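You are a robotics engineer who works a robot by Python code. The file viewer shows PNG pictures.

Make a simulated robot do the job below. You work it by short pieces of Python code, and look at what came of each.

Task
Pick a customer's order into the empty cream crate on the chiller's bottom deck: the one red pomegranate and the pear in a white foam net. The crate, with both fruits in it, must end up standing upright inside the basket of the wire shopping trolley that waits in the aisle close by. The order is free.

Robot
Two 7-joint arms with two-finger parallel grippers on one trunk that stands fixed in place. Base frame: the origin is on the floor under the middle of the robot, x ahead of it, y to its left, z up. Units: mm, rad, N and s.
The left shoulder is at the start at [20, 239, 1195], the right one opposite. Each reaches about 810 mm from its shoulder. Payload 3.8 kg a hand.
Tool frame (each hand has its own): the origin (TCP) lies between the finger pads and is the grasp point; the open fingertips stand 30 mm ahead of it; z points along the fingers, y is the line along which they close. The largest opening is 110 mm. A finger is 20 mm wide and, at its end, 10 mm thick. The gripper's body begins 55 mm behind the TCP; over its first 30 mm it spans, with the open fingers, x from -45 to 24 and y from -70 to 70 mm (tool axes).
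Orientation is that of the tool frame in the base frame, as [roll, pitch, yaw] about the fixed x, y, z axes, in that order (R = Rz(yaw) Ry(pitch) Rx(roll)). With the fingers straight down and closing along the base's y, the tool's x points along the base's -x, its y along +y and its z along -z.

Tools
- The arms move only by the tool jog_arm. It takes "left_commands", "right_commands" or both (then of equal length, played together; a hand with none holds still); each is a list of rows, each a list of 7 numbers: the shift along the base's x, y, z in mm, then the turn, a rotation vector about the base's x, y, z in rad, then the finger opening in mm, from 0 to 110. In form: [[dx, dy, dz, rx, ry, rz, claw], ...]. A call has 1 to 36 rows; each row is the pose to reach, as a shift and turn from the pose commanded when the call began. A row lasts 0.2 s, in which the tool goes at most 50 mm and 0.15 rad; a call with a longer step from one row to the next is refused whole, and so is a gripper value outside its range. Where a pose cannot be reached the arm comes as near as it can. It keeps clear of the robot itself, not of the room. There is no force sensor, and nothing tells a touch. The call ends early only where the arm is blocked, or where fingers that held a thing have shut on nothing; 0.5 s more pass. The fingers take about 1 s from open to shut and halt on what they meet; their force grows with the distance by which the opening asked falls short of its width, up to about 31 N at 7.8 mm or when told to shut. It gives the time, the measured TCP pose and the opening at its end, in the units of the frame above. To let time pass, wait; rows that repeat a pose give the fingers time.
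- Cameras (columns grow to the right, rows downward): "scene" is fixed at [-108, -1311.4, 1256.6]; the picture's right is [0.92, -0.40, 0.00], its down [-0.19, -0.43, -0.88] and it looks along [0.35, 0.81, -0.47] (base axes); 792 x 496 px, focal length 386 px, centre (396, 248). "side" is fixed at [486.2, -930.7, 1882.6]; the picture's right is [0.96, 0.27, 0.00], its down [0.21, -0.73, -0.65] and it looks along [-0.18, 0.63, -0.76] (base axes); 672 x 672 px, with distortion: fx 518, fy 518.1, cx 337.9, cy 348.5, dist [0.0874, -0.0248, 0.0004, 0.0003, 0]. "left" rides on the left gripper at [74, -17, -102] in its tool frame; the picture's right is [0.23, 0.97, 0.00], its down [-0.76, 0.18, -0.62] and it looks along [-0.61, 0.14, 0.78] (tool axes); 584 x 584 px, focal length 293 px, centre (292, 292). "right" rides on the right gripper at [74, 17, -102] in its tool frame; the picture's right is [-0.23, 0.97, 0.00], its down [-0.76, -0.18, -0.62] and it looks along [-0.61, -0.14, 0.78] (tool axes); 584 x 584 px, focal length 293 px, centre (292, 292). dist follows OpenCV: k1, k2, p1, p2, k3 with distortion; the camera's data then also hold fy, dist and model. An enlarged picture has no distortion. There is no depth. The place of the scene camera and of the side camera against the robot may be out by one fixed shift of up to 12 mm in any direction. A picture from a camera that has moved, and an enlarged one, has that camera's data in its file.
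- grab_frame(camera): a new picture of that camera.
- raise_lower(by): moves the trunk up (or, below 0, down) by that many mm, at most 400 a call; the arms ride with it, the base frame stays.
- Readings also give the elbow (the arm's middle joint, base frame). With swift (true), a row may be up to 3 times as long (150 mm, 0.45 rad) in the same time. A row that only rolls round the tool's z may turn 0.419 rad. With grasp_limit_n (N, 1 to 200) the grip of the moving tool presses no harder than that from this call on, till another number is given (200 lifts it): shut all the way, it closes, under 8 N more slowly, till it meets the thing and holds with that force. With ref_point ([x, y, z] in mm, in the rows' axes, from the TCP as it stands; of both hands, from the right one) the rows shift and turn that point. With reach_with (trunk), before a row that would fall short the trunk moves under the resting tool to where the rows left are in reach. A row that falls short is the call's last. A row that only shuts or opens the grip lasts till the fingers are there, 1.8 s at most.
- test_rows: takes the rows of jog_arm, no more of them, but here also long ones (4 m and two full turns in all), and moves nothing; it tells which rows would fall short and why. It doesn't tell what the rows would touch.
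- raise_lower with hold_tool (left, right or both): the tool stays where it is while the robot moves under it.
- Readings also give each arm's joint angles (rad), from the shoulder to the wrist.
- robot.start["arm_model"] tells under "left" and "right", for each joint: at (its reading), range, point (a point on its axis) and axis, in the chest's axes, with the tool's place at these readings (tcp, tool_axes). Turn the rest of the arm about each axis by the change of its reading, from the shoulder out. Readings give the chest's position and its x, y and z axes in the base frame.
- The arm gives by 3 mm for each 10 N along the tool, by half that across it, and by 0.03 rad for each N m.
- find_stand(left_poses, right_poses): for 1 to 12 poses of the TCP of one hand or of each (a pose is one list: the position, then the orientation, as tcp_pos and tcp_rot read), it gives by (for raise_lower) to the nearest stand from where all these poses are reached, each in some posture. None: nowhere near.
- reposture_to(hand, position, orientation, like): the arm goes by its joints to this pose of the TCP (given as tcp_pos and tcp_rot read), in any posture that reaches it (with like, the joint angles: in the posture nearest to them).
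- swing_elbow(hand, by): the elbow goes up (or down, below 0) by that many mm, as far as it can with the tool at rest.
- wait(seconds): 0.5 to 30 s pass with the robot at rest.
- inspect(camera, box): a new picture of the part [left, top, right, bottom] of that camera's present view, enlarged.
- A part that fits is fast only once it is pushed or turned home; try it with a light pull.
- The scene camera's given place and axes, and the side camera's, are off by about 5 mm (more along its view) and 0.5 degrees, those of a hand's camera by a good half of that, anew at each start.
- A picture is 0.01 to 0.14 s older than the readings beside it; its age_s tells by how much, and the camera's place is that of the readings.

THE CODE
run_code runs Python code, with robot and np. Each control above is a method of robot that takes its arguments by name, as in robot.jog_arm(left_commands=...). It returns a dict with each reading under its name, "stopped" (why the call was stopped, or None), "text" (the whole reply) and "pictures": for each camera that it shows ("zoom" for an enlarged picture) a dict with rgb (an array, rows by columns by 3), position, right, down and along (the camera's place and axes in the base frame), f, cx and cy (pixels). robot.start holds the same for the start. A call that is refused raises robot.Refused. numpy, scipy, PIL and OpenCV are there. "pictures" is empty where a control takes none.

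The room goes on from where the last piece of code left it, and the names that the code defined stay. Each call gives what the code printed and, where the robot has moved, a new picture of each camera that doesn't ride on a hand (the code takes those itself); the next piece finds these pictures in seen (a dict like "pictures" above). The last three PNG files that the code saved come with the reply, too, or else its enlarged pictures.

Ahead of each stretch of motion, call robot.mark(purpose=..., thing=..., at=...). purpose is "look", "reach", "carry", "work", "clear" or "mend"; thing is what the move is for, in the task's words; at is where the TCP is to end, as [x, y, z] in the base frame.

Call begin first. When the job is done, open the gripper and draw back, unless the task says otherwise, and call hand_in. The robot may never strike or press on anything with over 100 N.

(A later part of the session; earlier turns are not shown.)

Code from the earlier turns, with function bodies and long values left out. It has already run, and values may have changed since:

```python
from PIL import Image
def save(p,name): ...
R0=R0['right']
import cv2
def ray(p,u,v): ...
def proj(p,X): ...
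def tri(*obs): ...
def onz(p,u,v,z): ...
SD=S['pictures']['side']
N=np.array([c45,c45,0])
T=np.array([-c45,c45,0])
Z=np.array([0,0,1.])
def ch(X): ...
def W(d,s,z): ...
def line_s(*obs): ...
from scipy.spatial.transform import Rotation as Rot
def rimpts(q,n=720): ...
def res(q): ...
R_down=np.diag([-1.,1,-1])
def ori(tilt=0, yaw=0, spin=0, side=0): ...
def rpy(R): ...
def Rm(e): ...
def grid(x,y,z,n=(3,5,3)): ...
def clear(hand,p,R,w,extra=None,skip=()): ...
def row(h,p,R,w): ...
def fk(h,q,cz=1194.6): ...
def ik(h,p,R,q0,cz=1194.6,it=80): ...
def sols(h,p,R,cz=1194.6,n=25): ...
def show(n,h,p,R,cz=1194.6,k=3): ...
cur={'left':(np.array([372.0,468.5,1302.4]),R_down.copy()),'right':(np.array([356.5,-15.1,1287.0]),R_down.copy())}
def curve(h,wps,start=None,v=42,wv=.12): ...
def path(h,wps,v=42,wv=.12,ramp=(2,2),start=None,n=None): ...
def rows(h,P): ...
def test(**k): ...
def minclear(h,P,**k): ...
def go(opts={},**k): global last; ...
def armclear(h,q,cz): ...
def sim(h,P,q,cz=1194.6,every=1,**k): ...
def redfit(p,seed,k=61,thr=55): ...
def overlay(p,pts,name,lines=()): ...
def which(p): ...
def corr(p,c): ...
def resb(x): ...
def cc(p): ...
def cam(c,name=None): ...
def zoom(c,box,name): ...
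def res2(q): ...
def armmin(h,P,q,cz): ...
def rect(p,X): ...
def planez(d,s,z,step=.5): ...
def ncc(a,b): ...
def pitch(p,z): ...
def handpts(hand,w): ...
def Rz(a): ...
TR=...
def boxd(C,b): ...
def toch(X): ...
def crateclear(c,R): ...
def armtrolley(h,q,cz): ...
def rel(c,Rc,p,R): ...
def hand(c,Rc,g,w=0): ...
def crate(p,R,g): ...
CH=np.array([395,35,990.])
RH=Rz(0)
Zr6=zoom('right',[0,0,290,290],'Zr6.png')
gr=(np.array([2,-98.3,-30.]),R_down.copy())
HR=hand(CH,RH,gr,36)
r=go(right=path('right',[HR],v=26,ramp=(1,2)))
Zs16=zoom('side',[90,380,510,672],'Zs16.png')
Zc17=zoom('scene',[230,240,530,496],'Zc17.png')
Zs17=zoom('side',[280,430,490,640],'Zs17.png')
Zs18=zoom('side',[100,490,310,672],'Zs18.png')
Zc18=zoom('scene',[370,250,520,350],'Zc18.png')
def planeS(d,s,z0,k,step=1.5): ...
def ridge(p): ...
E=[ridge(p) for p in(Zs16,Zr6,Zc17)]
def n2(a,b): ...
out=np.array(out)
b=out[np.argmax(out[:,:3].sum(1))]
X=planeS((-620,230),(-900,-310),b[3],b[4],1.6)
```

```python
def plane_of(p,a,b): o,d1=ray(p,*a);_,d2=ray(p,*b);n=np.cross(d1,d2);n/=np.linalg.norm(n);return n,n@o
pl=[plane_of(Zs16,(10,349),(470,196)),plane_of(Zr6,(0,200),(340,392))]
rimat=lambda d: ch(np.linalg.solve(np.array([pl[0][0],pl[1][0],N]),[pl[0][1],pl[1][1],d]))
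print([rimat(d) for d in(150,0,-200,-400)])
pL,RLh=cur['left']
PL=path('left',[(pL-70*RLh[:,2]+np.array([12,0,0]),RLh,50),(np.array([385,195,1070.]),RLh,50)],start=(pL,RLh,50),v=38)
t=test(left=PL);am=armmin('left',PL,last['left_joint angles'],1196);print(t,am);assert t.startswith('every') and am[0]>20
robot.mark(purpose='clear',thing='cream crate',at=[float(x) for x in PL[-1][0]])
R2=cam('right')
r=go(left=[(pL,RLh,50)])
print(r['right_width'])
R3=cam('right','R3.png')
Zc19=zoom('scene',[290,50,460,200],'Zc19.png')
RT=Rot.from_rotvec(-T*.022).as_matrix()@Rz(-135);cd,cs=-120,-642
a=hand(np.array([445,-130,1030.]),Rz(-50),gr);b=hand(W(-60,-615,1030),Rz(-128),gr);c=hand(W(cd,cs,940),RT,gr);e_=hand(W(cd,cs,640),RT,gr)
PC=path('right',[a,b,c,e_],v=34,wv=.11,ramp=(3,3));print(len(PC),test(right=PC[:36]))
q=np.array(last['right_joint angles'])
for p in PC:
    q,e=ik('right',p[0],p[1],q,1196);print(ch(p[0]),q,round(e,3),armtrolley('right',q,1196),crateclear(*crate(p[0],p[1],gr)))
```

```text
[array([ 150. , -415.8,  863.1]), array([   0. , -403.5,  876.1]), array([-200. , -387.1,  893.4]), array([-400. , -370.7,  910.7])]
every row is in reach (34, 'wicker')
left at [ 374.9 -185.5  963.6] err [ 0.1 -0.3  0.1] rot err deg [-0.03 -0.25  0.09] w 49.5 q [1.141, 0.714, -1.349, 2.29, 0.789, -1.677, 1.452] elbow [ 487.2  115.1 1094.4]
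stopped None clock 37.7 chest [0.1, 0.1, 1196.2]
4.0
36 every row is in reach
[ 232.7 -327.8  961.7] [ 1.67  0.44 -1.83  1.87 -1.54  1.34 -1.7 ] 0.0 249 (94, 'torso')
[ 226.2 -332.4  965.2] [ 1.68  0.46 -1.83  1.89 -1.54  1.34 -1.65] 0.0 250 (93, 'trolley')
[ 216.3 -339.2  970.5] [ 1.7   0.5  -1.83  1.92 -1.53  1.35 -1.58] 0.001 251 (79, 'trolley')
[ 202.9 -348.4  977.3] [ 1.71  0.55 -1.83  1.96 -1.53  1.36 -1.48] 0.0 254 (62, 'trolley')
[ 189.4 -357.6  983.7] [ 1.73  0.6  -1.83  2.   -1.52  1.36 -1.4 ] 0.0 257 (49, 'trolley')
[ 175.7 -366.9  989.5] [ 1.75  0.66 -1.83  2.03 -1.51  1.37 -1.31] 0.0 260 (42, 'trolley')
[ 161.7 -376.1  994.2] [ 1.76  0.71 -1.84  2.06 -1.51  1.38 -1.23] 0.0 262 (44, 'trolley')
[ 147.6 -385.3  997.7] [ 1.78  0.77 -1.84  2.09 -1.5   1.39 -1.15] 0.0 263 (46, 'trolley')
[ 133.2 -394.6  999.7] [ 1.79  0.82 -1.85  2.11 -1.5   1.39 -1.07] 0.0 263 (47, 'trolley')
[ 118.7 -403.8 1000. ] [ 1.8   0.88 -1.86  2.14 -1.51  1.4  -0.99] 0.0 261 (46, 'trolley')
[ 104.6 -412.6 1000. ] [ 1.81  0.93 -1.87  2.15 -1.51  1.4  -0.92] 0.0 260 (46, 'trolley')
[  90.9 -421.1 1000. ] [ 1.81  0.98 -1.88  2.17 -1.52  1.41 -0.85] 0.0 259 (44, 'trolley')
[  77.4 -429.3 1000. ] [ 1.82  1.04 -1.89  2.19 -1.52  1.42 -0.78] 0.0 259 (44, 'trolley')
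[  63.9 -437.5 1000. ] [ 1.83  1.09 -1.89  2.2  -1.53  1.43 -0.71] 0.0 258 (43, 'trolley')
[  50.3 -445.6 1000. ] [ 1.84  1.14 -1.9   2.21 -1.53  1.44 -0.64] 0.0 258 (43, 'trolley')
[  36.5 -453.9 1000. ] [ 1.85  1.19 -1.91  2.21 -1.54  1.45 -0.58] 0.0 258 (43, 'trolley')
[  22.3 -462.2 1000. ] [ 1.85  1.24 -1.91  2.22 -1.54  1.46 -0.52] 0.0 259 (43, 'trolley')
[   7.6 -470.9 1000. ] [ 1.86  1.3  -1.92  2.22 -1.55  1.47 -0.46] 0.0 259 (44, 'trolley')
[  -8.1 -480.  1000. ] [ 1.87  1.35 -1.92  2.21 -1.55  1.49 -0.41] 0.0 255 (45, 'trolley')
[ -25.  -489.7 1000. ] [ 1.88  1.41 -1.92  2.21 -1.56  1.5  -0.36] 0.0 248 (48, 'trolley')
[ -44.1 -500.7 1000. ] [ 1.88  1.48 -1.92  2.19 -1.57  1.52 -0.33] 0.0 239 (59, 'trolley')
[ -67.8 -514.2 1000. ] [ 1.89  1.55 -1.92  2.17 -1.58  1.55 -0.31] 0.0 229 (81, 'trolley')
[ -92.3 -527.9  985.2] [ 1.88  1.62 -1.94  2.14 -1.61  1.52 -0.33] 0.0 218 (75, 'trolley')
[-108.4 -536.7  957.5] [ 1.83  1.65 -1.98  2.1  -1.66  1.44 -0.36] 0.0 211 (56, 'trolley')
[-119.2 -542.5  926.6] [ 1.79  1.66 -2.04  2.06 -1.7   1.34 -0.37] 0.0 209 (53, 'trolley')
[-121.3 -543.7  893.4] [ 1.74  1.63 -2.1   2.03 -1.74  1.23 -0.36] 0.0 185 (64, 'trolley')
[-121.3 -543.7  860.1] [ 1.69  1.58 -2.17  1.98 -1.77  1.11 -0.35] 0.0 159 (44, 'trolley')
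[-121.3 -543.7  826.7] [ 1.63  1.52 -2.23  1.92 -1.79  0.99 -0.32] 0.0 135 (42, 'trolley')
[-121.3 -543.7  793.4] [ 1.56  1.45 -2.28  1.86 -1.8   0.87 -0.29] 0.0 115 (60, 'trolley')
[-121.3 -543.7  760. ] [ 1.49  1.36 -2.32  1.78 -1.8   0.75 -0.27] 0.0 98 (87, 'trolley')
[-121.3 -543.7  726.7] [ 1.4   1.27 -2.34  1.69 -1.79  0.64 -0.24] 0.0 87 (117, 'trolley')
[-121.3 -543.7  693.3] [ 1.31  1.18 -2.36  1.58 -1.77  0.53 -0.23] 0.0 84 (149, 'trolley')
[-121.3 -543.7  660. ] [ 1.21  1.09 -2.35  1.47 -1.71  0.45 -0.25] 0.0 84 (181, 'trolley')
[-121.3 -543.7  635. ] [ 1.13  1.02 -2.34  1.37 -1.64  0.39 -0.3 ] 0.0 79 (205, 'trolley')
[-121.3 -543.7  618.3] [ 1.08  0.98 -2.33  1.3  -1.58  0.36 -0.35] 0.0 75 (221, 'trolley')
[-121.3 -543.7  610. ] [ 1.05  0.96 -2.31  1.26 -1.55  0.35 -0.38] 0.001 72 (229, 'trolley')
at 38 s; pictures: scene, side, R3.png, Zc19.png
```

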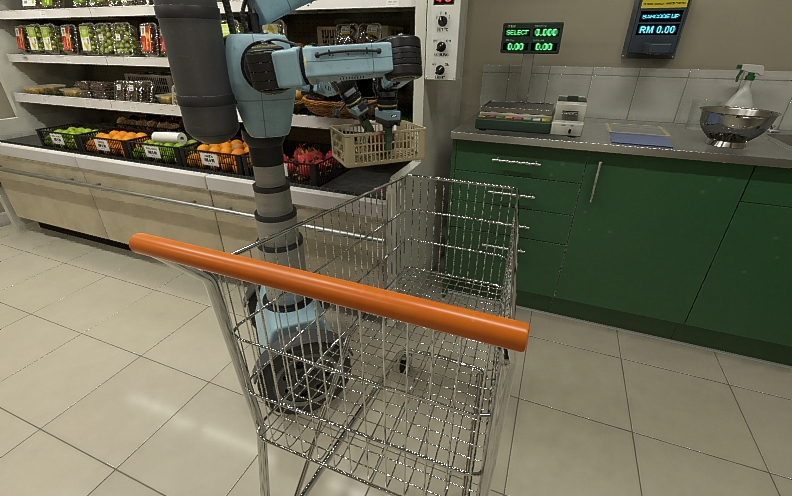

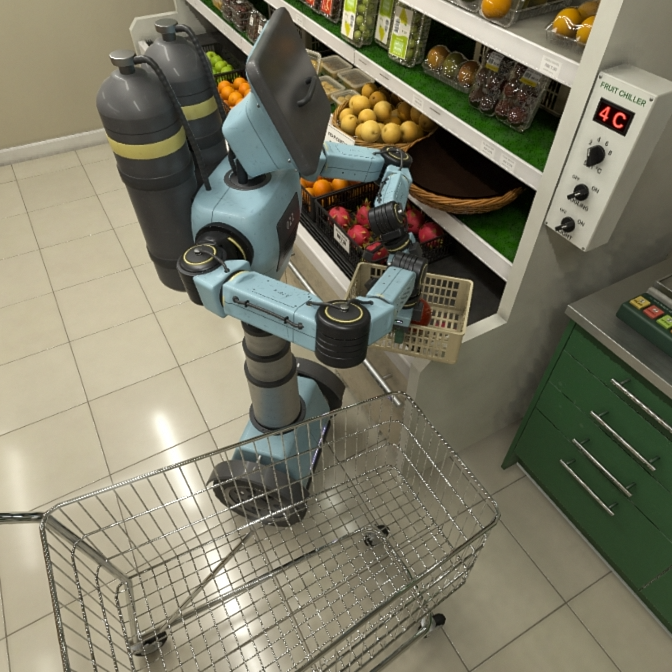

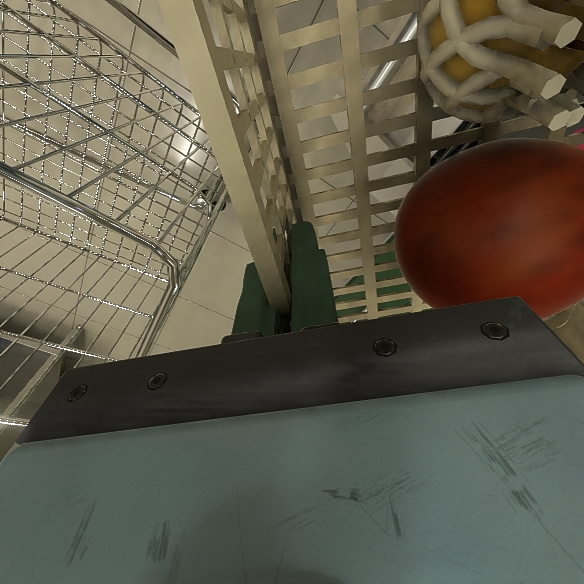

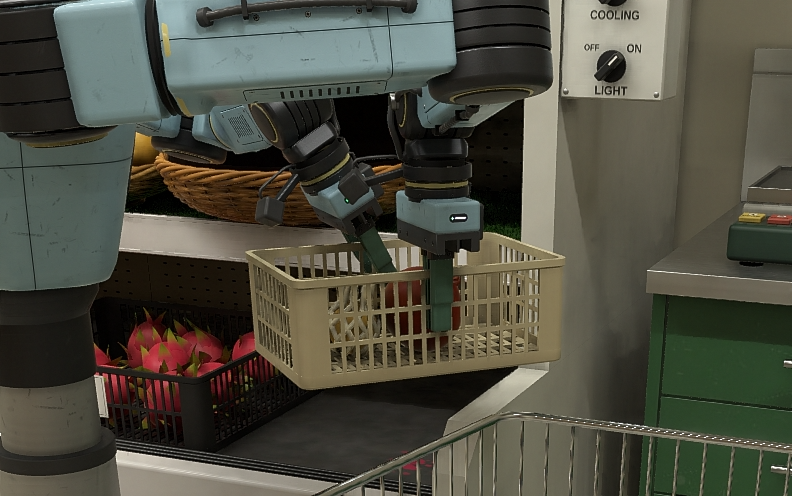

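```python
r=go(left=PL)
assert r['stopped'] is None
TR[0]=(np.array([181,-420,862.]),np.array([-600,-355,928.]));TR[2]=(np.array([182,-777,864.]),np.array([-600,-845,928.]))
TRp=np.vstack([a+(b-a)*np.linspace(0,1,100)[:,None] for a,b in TR])
gr=(np.array([2,-98.3,-29.]),Rot.from_euler('x',.8,degrees=True).as_matrix()@R_down)
cd,cs=-120,-625
a=hand(np.array([445,-130,1030.]),Rz(-50),gr);b=hand(W(-60,-602,1030),Rz(-128),gr);c=hand(W(cd,cs,940),RT,gr);e_=hand(W(cd,cs,640),RT,gr)
FIN=hand(W(cd,cs,611),RT,gr)
PC=path('right',[a,b,c,e_],v=34,wv=.11,ramp=(3,3));t=test(right=PC);print(len(PC),t)
def trmin(P,q,cz):
    m=[]
    for p in P: q,e=ik('right',p[0],p[1],q,cz);m.append(armtrolley('right',q,cz))
    return min(m)
m=trmin(PC+[FIN],np.array(last['right_joint angles']),1196);cm=min(crateclear(*crate(p[0],p[1],gr)) for p in PC);print(m,cm)
assert t.startswith('every') and m>35 and cm[0]>30
robot.mark(purpose='carry',thing='cream crate with both fruits',at=[float(x) for x in FIN[0]])
r=go(right=PC[:28]);rest=PC[28:]
m=trmin(rest+[FIN],np.array(r['right_joint angles']),r['chest position'][2]);print(m)
if r['stopped'] is None and m>25 and r['right_width']>2:
    go(right=rest);rest=None
R4=cam('right','R4.png')
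Zs19=zoom('side',[200,440,430,670],'Zs19.png')
Zc20=zoom('scene',[330,230,530,420],'Zc20.png')
```

```text
left at [ 409.1 -134.4 1069.6] err [-1.  -0.  -0.4] rot err deg [-0.03 -0.25 -0.03] w 49.5 q [1.37, 0.92, -1.176, 2.4, 1.166, -1.731, 1.365] elbow [ 506.5  173.3 1159. ]
stopped None clock 39.4 chest [0.9, 1.1, 1194.6]
36 every row is in reach
58 (42, 'trolley')
right at [-121.9 -525.5  825.8] err [-0.5  1.2 -1.7] rot err deg [ 0.26  0.26 -0.24] w 4.0 q [1.454, 1.55, -2.058, 1.997, -1.857, 1.007, -0.251] elbow [-359.5 -433.5 1177.9]
stopped None clock 46.1 chest [1.2, -0.5, 1195.3]
55
right at [-121.9 -527.6  609.8] err [-0.5 -0.9 -1.2] rot err deg [ 0.06 -0.27  0.09] w 4.0 q [0.951, 1.026, -2.142, 1.346, -1.831, 0.417, -0.194] elbow [-237.  -472.  1072.8]
stopped None clock 48.8 chest [1.1, -0.6, 1195.3]
at 49 s; pictures: scene, side, R4.png, Zs19.png, Zc20.png
```

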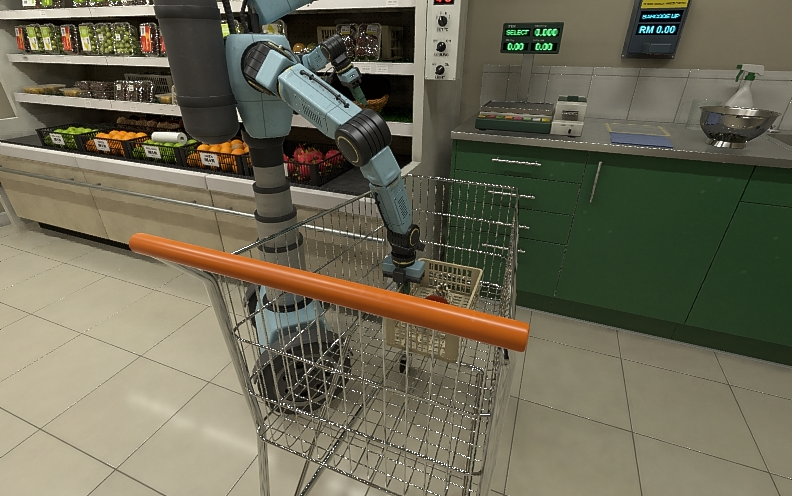

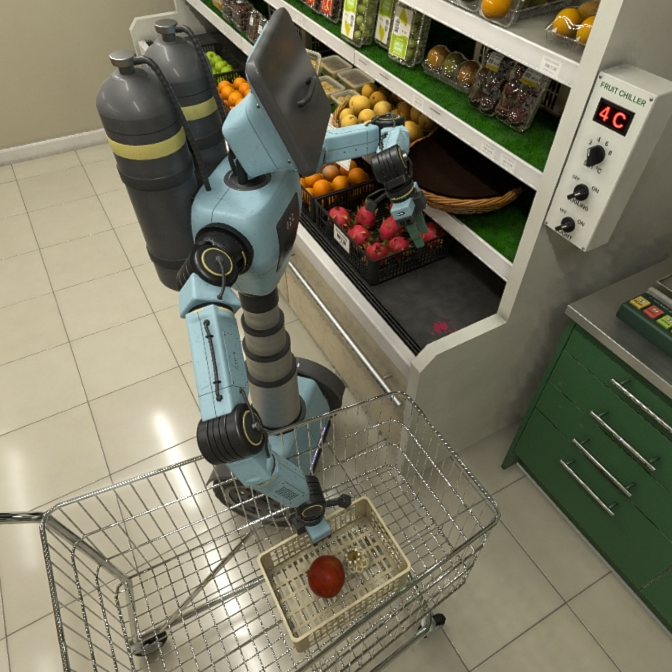

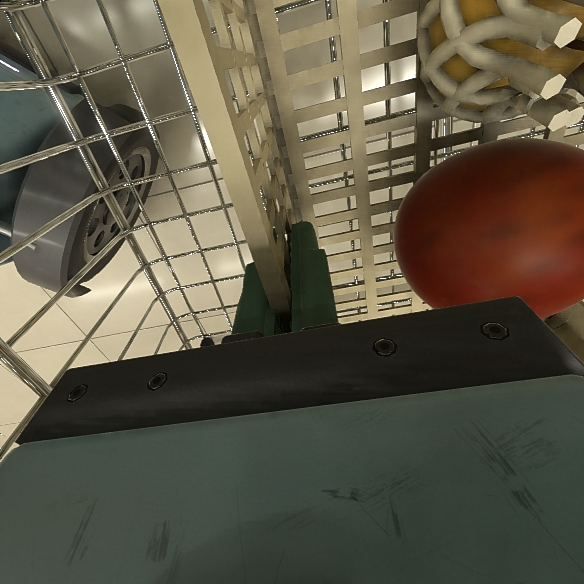

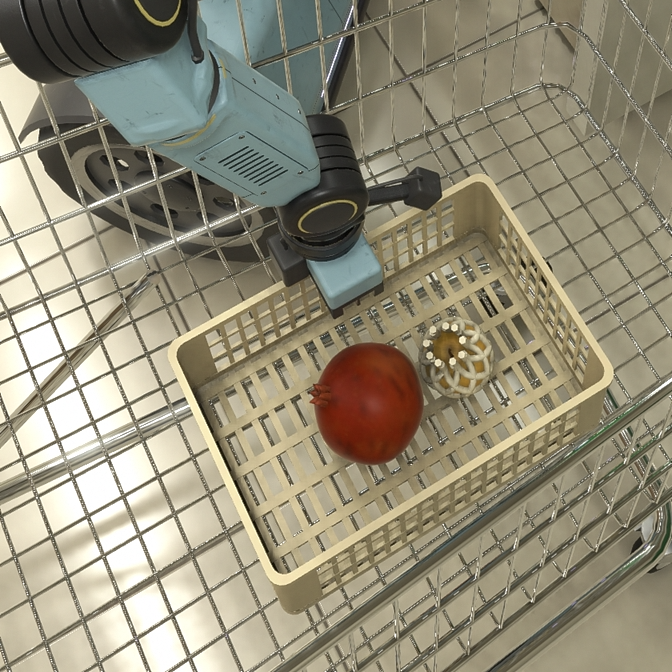

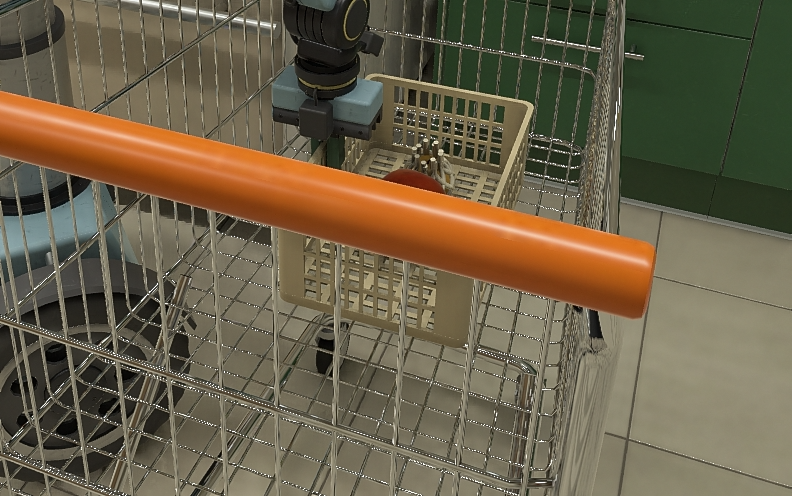

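```python
Zr7=zoom('right',[0,0,350,350],'Zr7.png')
E4=ridge(R4);E5=ridge(cc(R0))
for z0 in range(488,512,2):
    X=planeS((-230,0),(-490,-400),z0,.022,1.5);a=rect(E4,X);print(z0,[round(n2(a,rect(e,X)),2) for e in(E[0],E[1])])
X=planeS((-300,40),(-520,-370),499,.022,.5)
Image.fromarray(np.hstack([rect(p,X) for p in(Zr7,Zs16,Zr6)])).save('o1.png')
for o in(((Zs19,485,175),(Zc20,368,74)),((Zs19,612,375),(Zc20,532,104))):X,e=tri(*o);print(ch(X),e)
```

```text
488 [0.3, 0.07]
490 [0.31, 0.02]
492 [0.34, 0.01]
494 [0.36, 0.02]
496 [0.39, 0.08]
498 [0.42, 0.16]
500 [0.46, 0.21]
502 [0.51, 0.16]
504 [0.54, 0.05]
506 [0.54, -0.05]
508 [0.52, -0.09]
510 [0.48, -0.09]
[  31.  -524.8  641.1] [2.5, 2.5]
[  28.8 -723.6  646.7] [1.3, 1.3]
at 49 s; pictures: Zr7.png, o1.png
```

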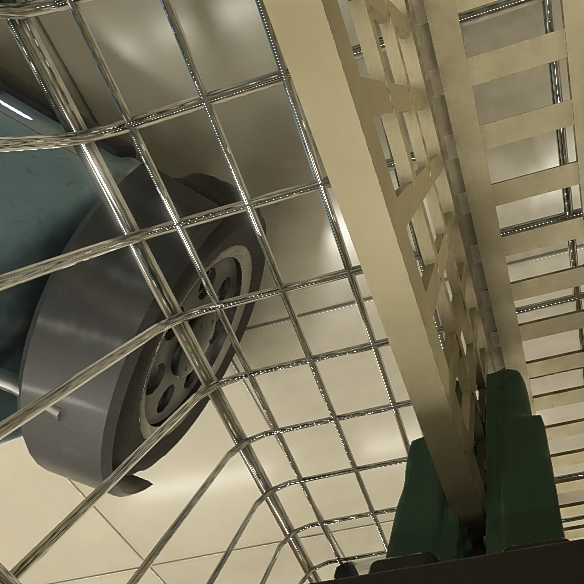

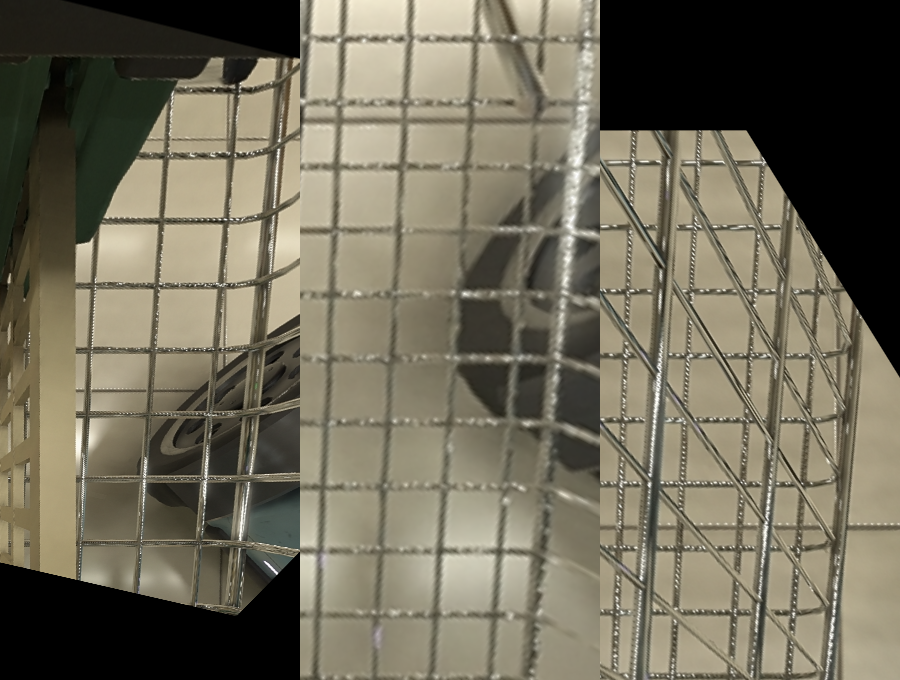

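```python
FIN=(cur['right'][0]-28.5*Z,cur['right'][1],0)
robot.mark(purpose='carry',thing='cream crate with both fruits',at=[float(x) for x in FIN[0]])
r=go(right=path('right',[FIN],v=9,ramp=(0,3)))
R5=cam('right','R5.png')
Zc21=zoom('scene',[330,230,530,420],'Zc21.png')
def flow(a,b,boxes):
    for x0,y0,x1,y1 in boxes:
        A=a['rgb'][y0:y1,x0:x1].astype(np.float32).mean(2);B=b['rgb'][y0:y1,x0:x1].astype(np.float32).mean(2)
        print(np.round(cv2.phaseCorrelate(A,B)[0],1),end=' ')
    print()
flow(R4,R5,[(430,0,584,130),(400,140,584,300),(290,20,420,200)])
```

```text
right at [-120.8 -526.7  582.8] err [ 0.5 -0.   0.3] rot err deg [ 0.06 -0.27  0.09] w 4.0 q [0.876, 0.948, -2.126, 1.215, -1.733, 0.368, -0.276] elbow [-223.2 -466.3 1051.4]
stopped None clock 50.6 chest [1.0, -0.5, 1195.3]
[0.1 0.5] [ 0.  -0.2] [0.  0.2]
at 51 s; pictures: scene, side, R5.png, Zc21.png
```

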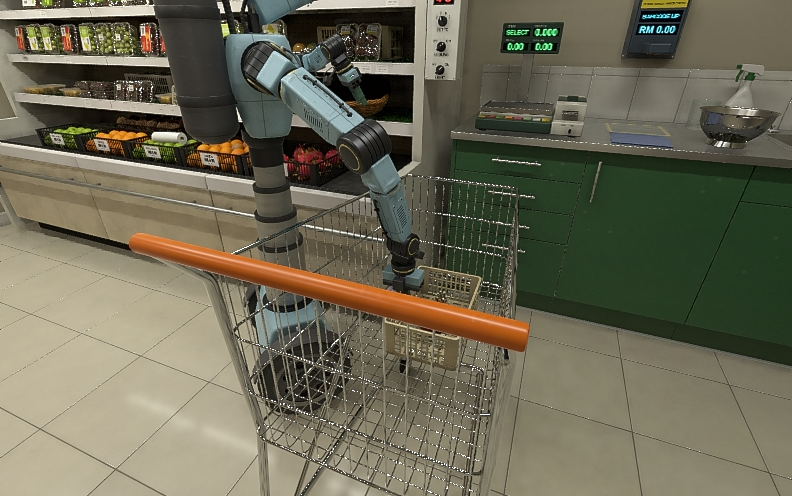

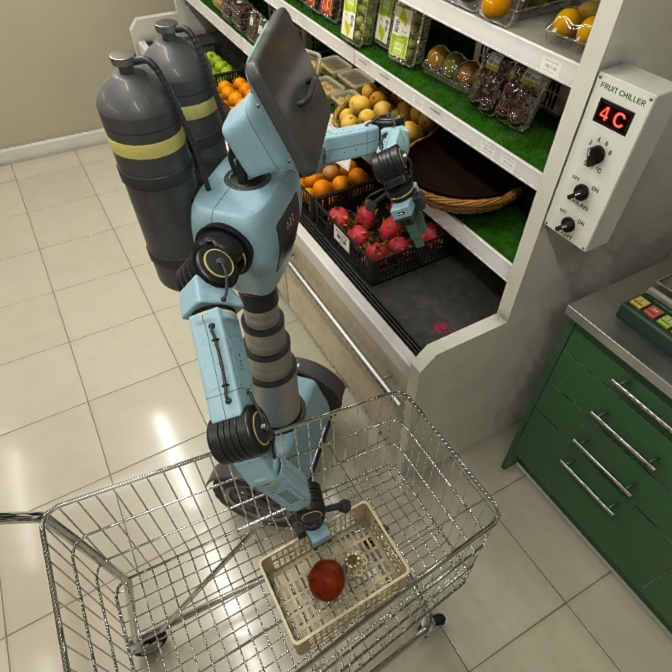

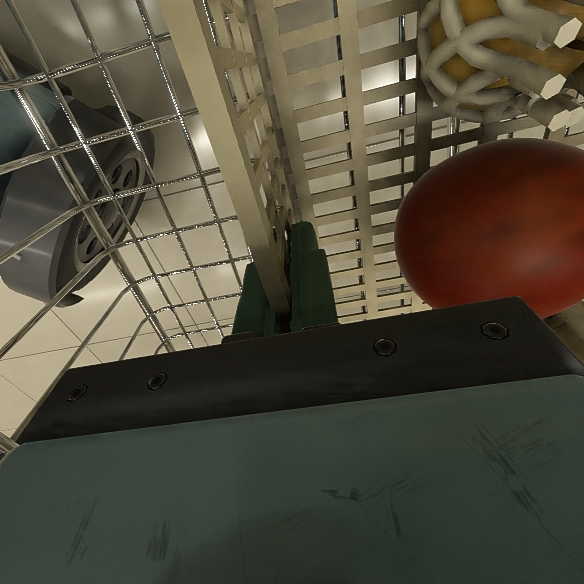

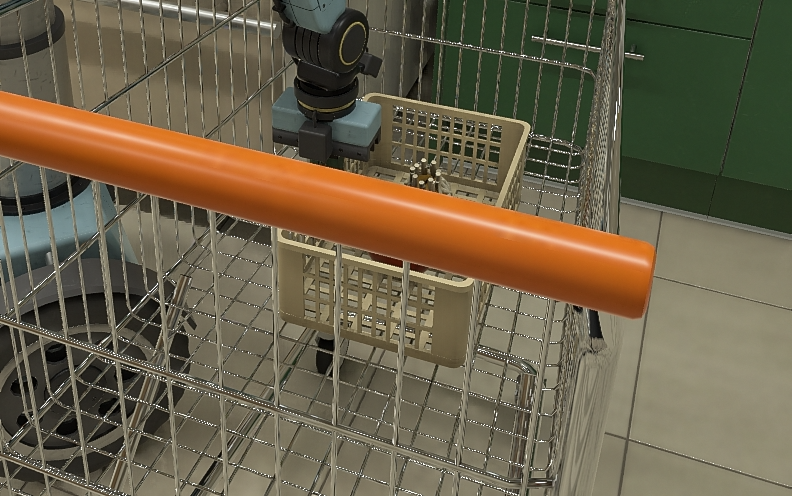

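```python
flow(R3,R2,[(430,0,584,130),(400,140,584,300),(290,20,420,200)])
def track(a,b,box,rad=35):
    x0,y0,x1,y1=box;A=a['rgb'][y0:y1,x0:x1];B=b['rgb'][y0-rad:y1+rad,x0-rad:x1+rad]
    M=cv2.matchTemplate(cv2.resize(B,None,fx=4,fy=4,interpolation=cv2.INTER_CUBIC),cv2.resize(A,None,fx=4,fy=4,interpolation=cv2.INTER_CUBIC),cv2.TM_CCOEFF_NORMED);_,v,_,l=cv2.minMaxLoc(M);return np.array(l)/4-rad,round(v,2)
for box,X in(((470,90,530,135),W(30,-690,625)),((385,72,430,110),W(30,-570,625)),((285,70,380,135),W(-140,-527,690)),((425,300,462,345),W(-270,-700,545))):
    print(track(Zc20,Zc21,box),proj(Zc20,X-28.5*Z)-proj(Zc20,X))
def wires(p,z0):
    X=planeS((-215,-25),(-485,-425),z0,.022,.25);g=rect(ridge(p),X).mean(1);g=cv2.GaussianBlur(g[:,None],(0,0),6)[:,0]
    from scipy.signal import find_peaks
    pk,_=find_peaks(g,distance=100);return -215+pk*.25
for p in(R4,R5,Zs16,Zr6):w=wires(p,500);print(w,np.polyfit(np.arange(len(w)),w,1)[0])
print(R5['position'][2])
```

```text
[0.3 0.5] [0.1 0.2] [ 0.7 -0.1] 
(array([-2.75, 19.75]), 0.76) [[-2.26 20.18]]
(array([-2.  , 19.25]), 0.63) [[-1.15 19.75]]
(array([-1.  , 21.75]), 0.93) [[-0.31 22.38]]
(array([-2.25, 20.25]), 0.81) [[-1.88 21.47]]
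[-188.75 -156.5  -124.5   -92.5   -60.75  -29.  ] 31.942857142857143
[-211.5  -186.5  -154.25 -122.25  -90.5   -58.5 ] 31.000000000000007
[-185.5  -153.25 -121.25  -89.    -57.  ] 32.12500000000002
[-185.75 -153.75 -121.75  -89.5   -57.5 ] 32.07500000000002
688.5778011477717
at 51 s; pictures: none, as the robot has not moved
```

```python
p,R=cur['right'];p=p-2.5*Z
robot.mark(purpose='carry',thing='cream crate with both fruits',at=[float(x) for x in p])
go(right=[(p,R,0)])
R6=cam('right');flow(R4,R6,[(430,0,584,130),(400,140,584,300),(290,20,420,200)])
Za=zoom('scene',[330,230,530,420],'Za.png')
UP=W(-115,-530,985)
robot.mark(purpose='clear',thing='cream crate',at=[float(x) for x in UP])
go(right=[(p,R,44)])
Zb=zoom('scene',[330,230,530,420],'Zb.png')
for box in((470,112,530,155),(385,92,430,130),(425,320,462,365)):print(track(Za,Zb,box))
R7=cam('right','R7.png')
PU=path('right',[(p+85*Z,R,44),(UP,R,44)],v=44,ramp=(2,2));t=test(right=PU);m=trmin(PU,np.array(last['right_joint angles']),1195);print(t,m)
if t.startswith('every') and m>25 and last['right_width']>38: go(right=PU)
Zs20=zoom('side',[200,440,430,670],'Zs20.png')
Zc22=zoom('scene',[330,230,530,420],'Zc22.png')
```

```text
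right at [-122.6 -527.1  580. ] err [-1.3 -0.4  0. ] rot err deg [0.1  0.02 0.21] w 4.0 q [0.869, 0.941, -2.122, 1.203, -1.721, 0.363, -0.288] elbow [-225.4 -464.6 1049.5]
stopped None clock 51.1 chest [1.0, -0.5, 1195.3]
[0.2 0.5] [-0.1 -0. ] [0.1 0.2] 
right at [-122.3 -526.5  580. ] err [-1.   0.2  0. ] rot err deg [ 0.02 -0.07  0.15] w 43.9 q [0.871, 0.937, -2.126, 1.197, -1.716, 0.363, -0.291] elbow [-222.  -467.  1048.4]
stopped None clock 52.6 chest [0.5, 0.0, 1194.6]
(array([0.25, 2.75]), 0.81)
(array([0.25, 1.75]), 0.78)
(array([-0.75,  2.  ]), 0.94)
every row is in reach 58
right at [-115.5 -528.5  986.1] err [-0.5  1.5  1.1] rot err deg [ 0.02 -0.07  0.15] w 43.9 q [1.587, 1.7, -1.646, 2.159, -1.611, 1.496, -0.328] elbow [-391.7 -401.7 1188. ]
stopped None clock 55.4 chest [0.2, -0.1, 1191.9]
at 55 s; pictures: scene, side, R7.png, Zs20.png, Zc22.png
```

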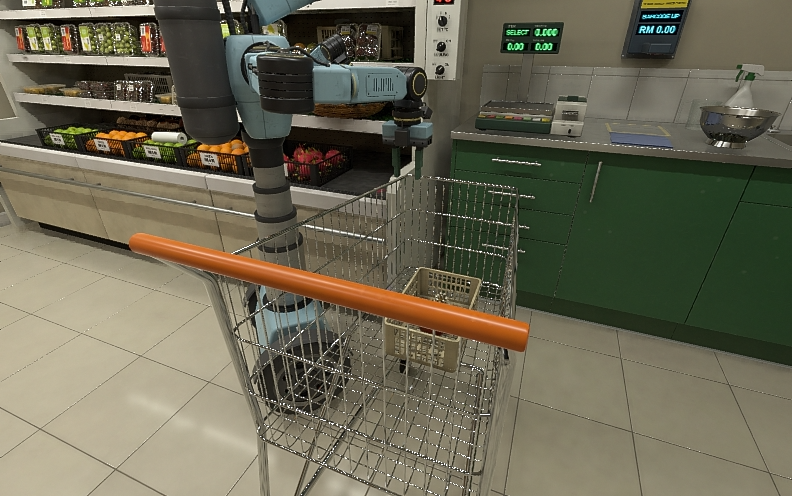

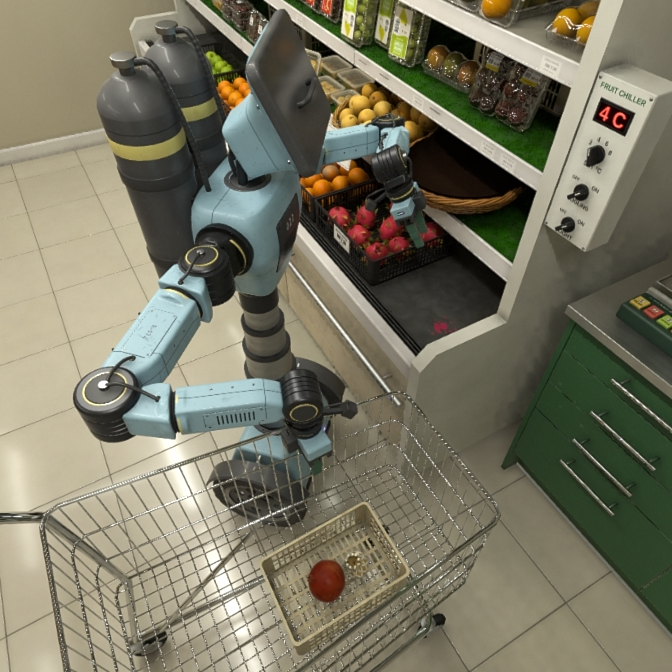

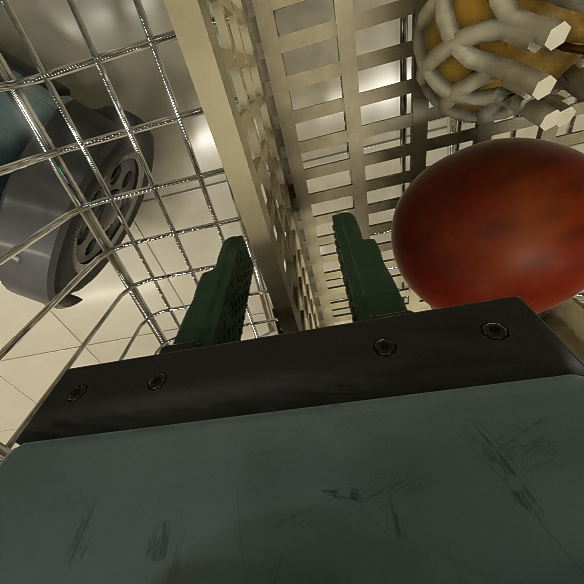

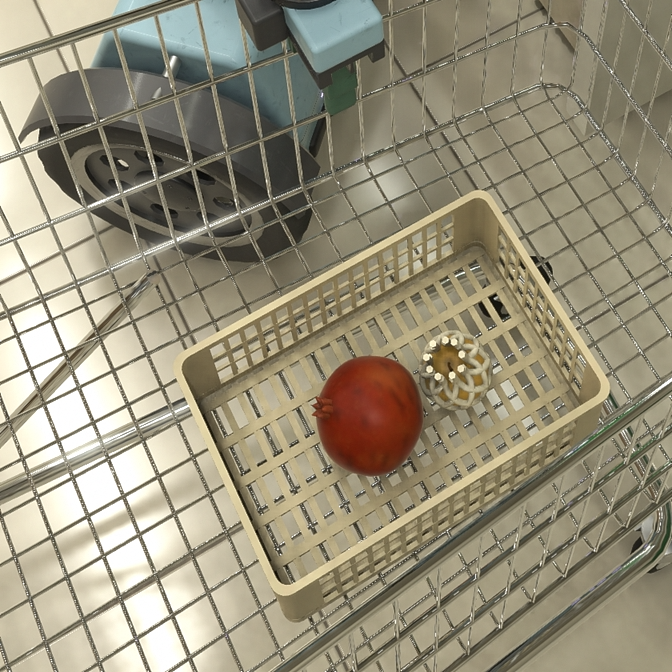

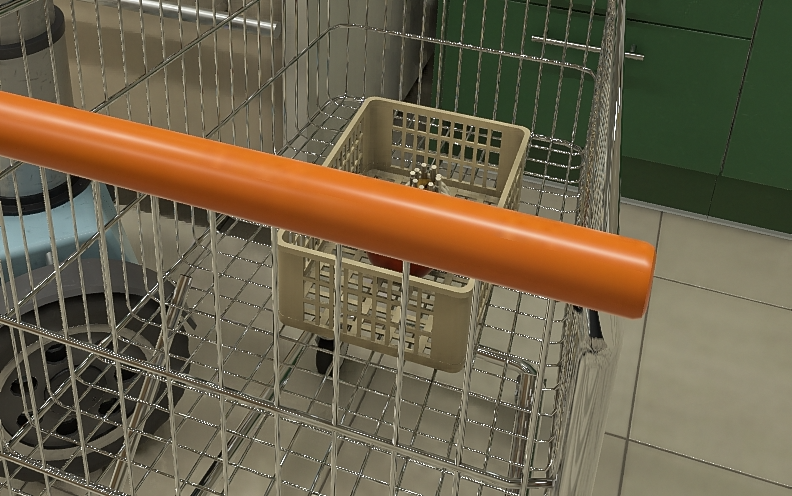

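```python
now=robot.grab_frame(camera='side')['pictures']['side']
for n,box in dict(wicker=(460,185,525,215),plums=(470,60,545,125),panel=(555,95,630,235),trolley=(440,450,500,540),black=(405,250,445,270),oranges=(305,175,345,200)).items():print(n,track(SD,now,box,10))
Z1=zoom('side',[300,60,640,360],'Zf.png')
```

```text
wicker (array([0., 0.]), 0.99)
plums (array([0., 0.]), 0.96)
panel (array([0., 0.]), 1.0)
trolley (array([0., 0.]), 0.97)
black (array([0., 0.]), 0.67)
oranges (array([0.  , 0.25]), 0.98)
at 55 s; pictures: Zf.png
```

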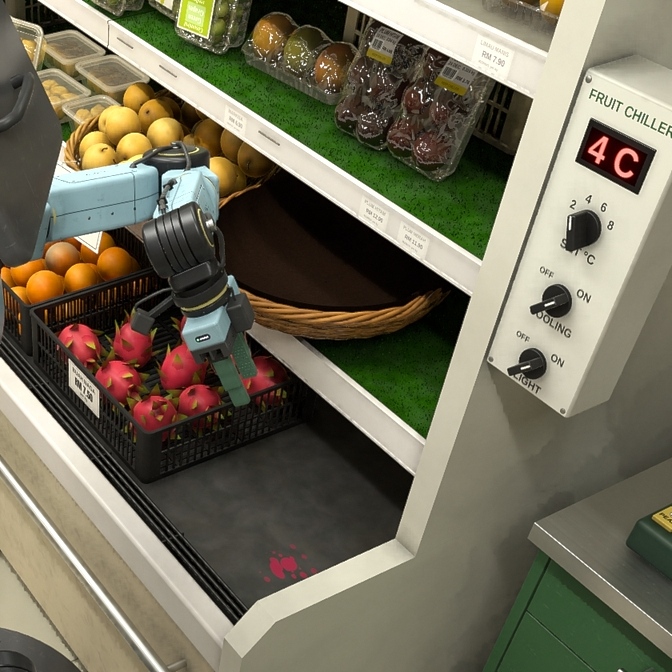

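Request:
hand_in()

```text
Handed in.
```

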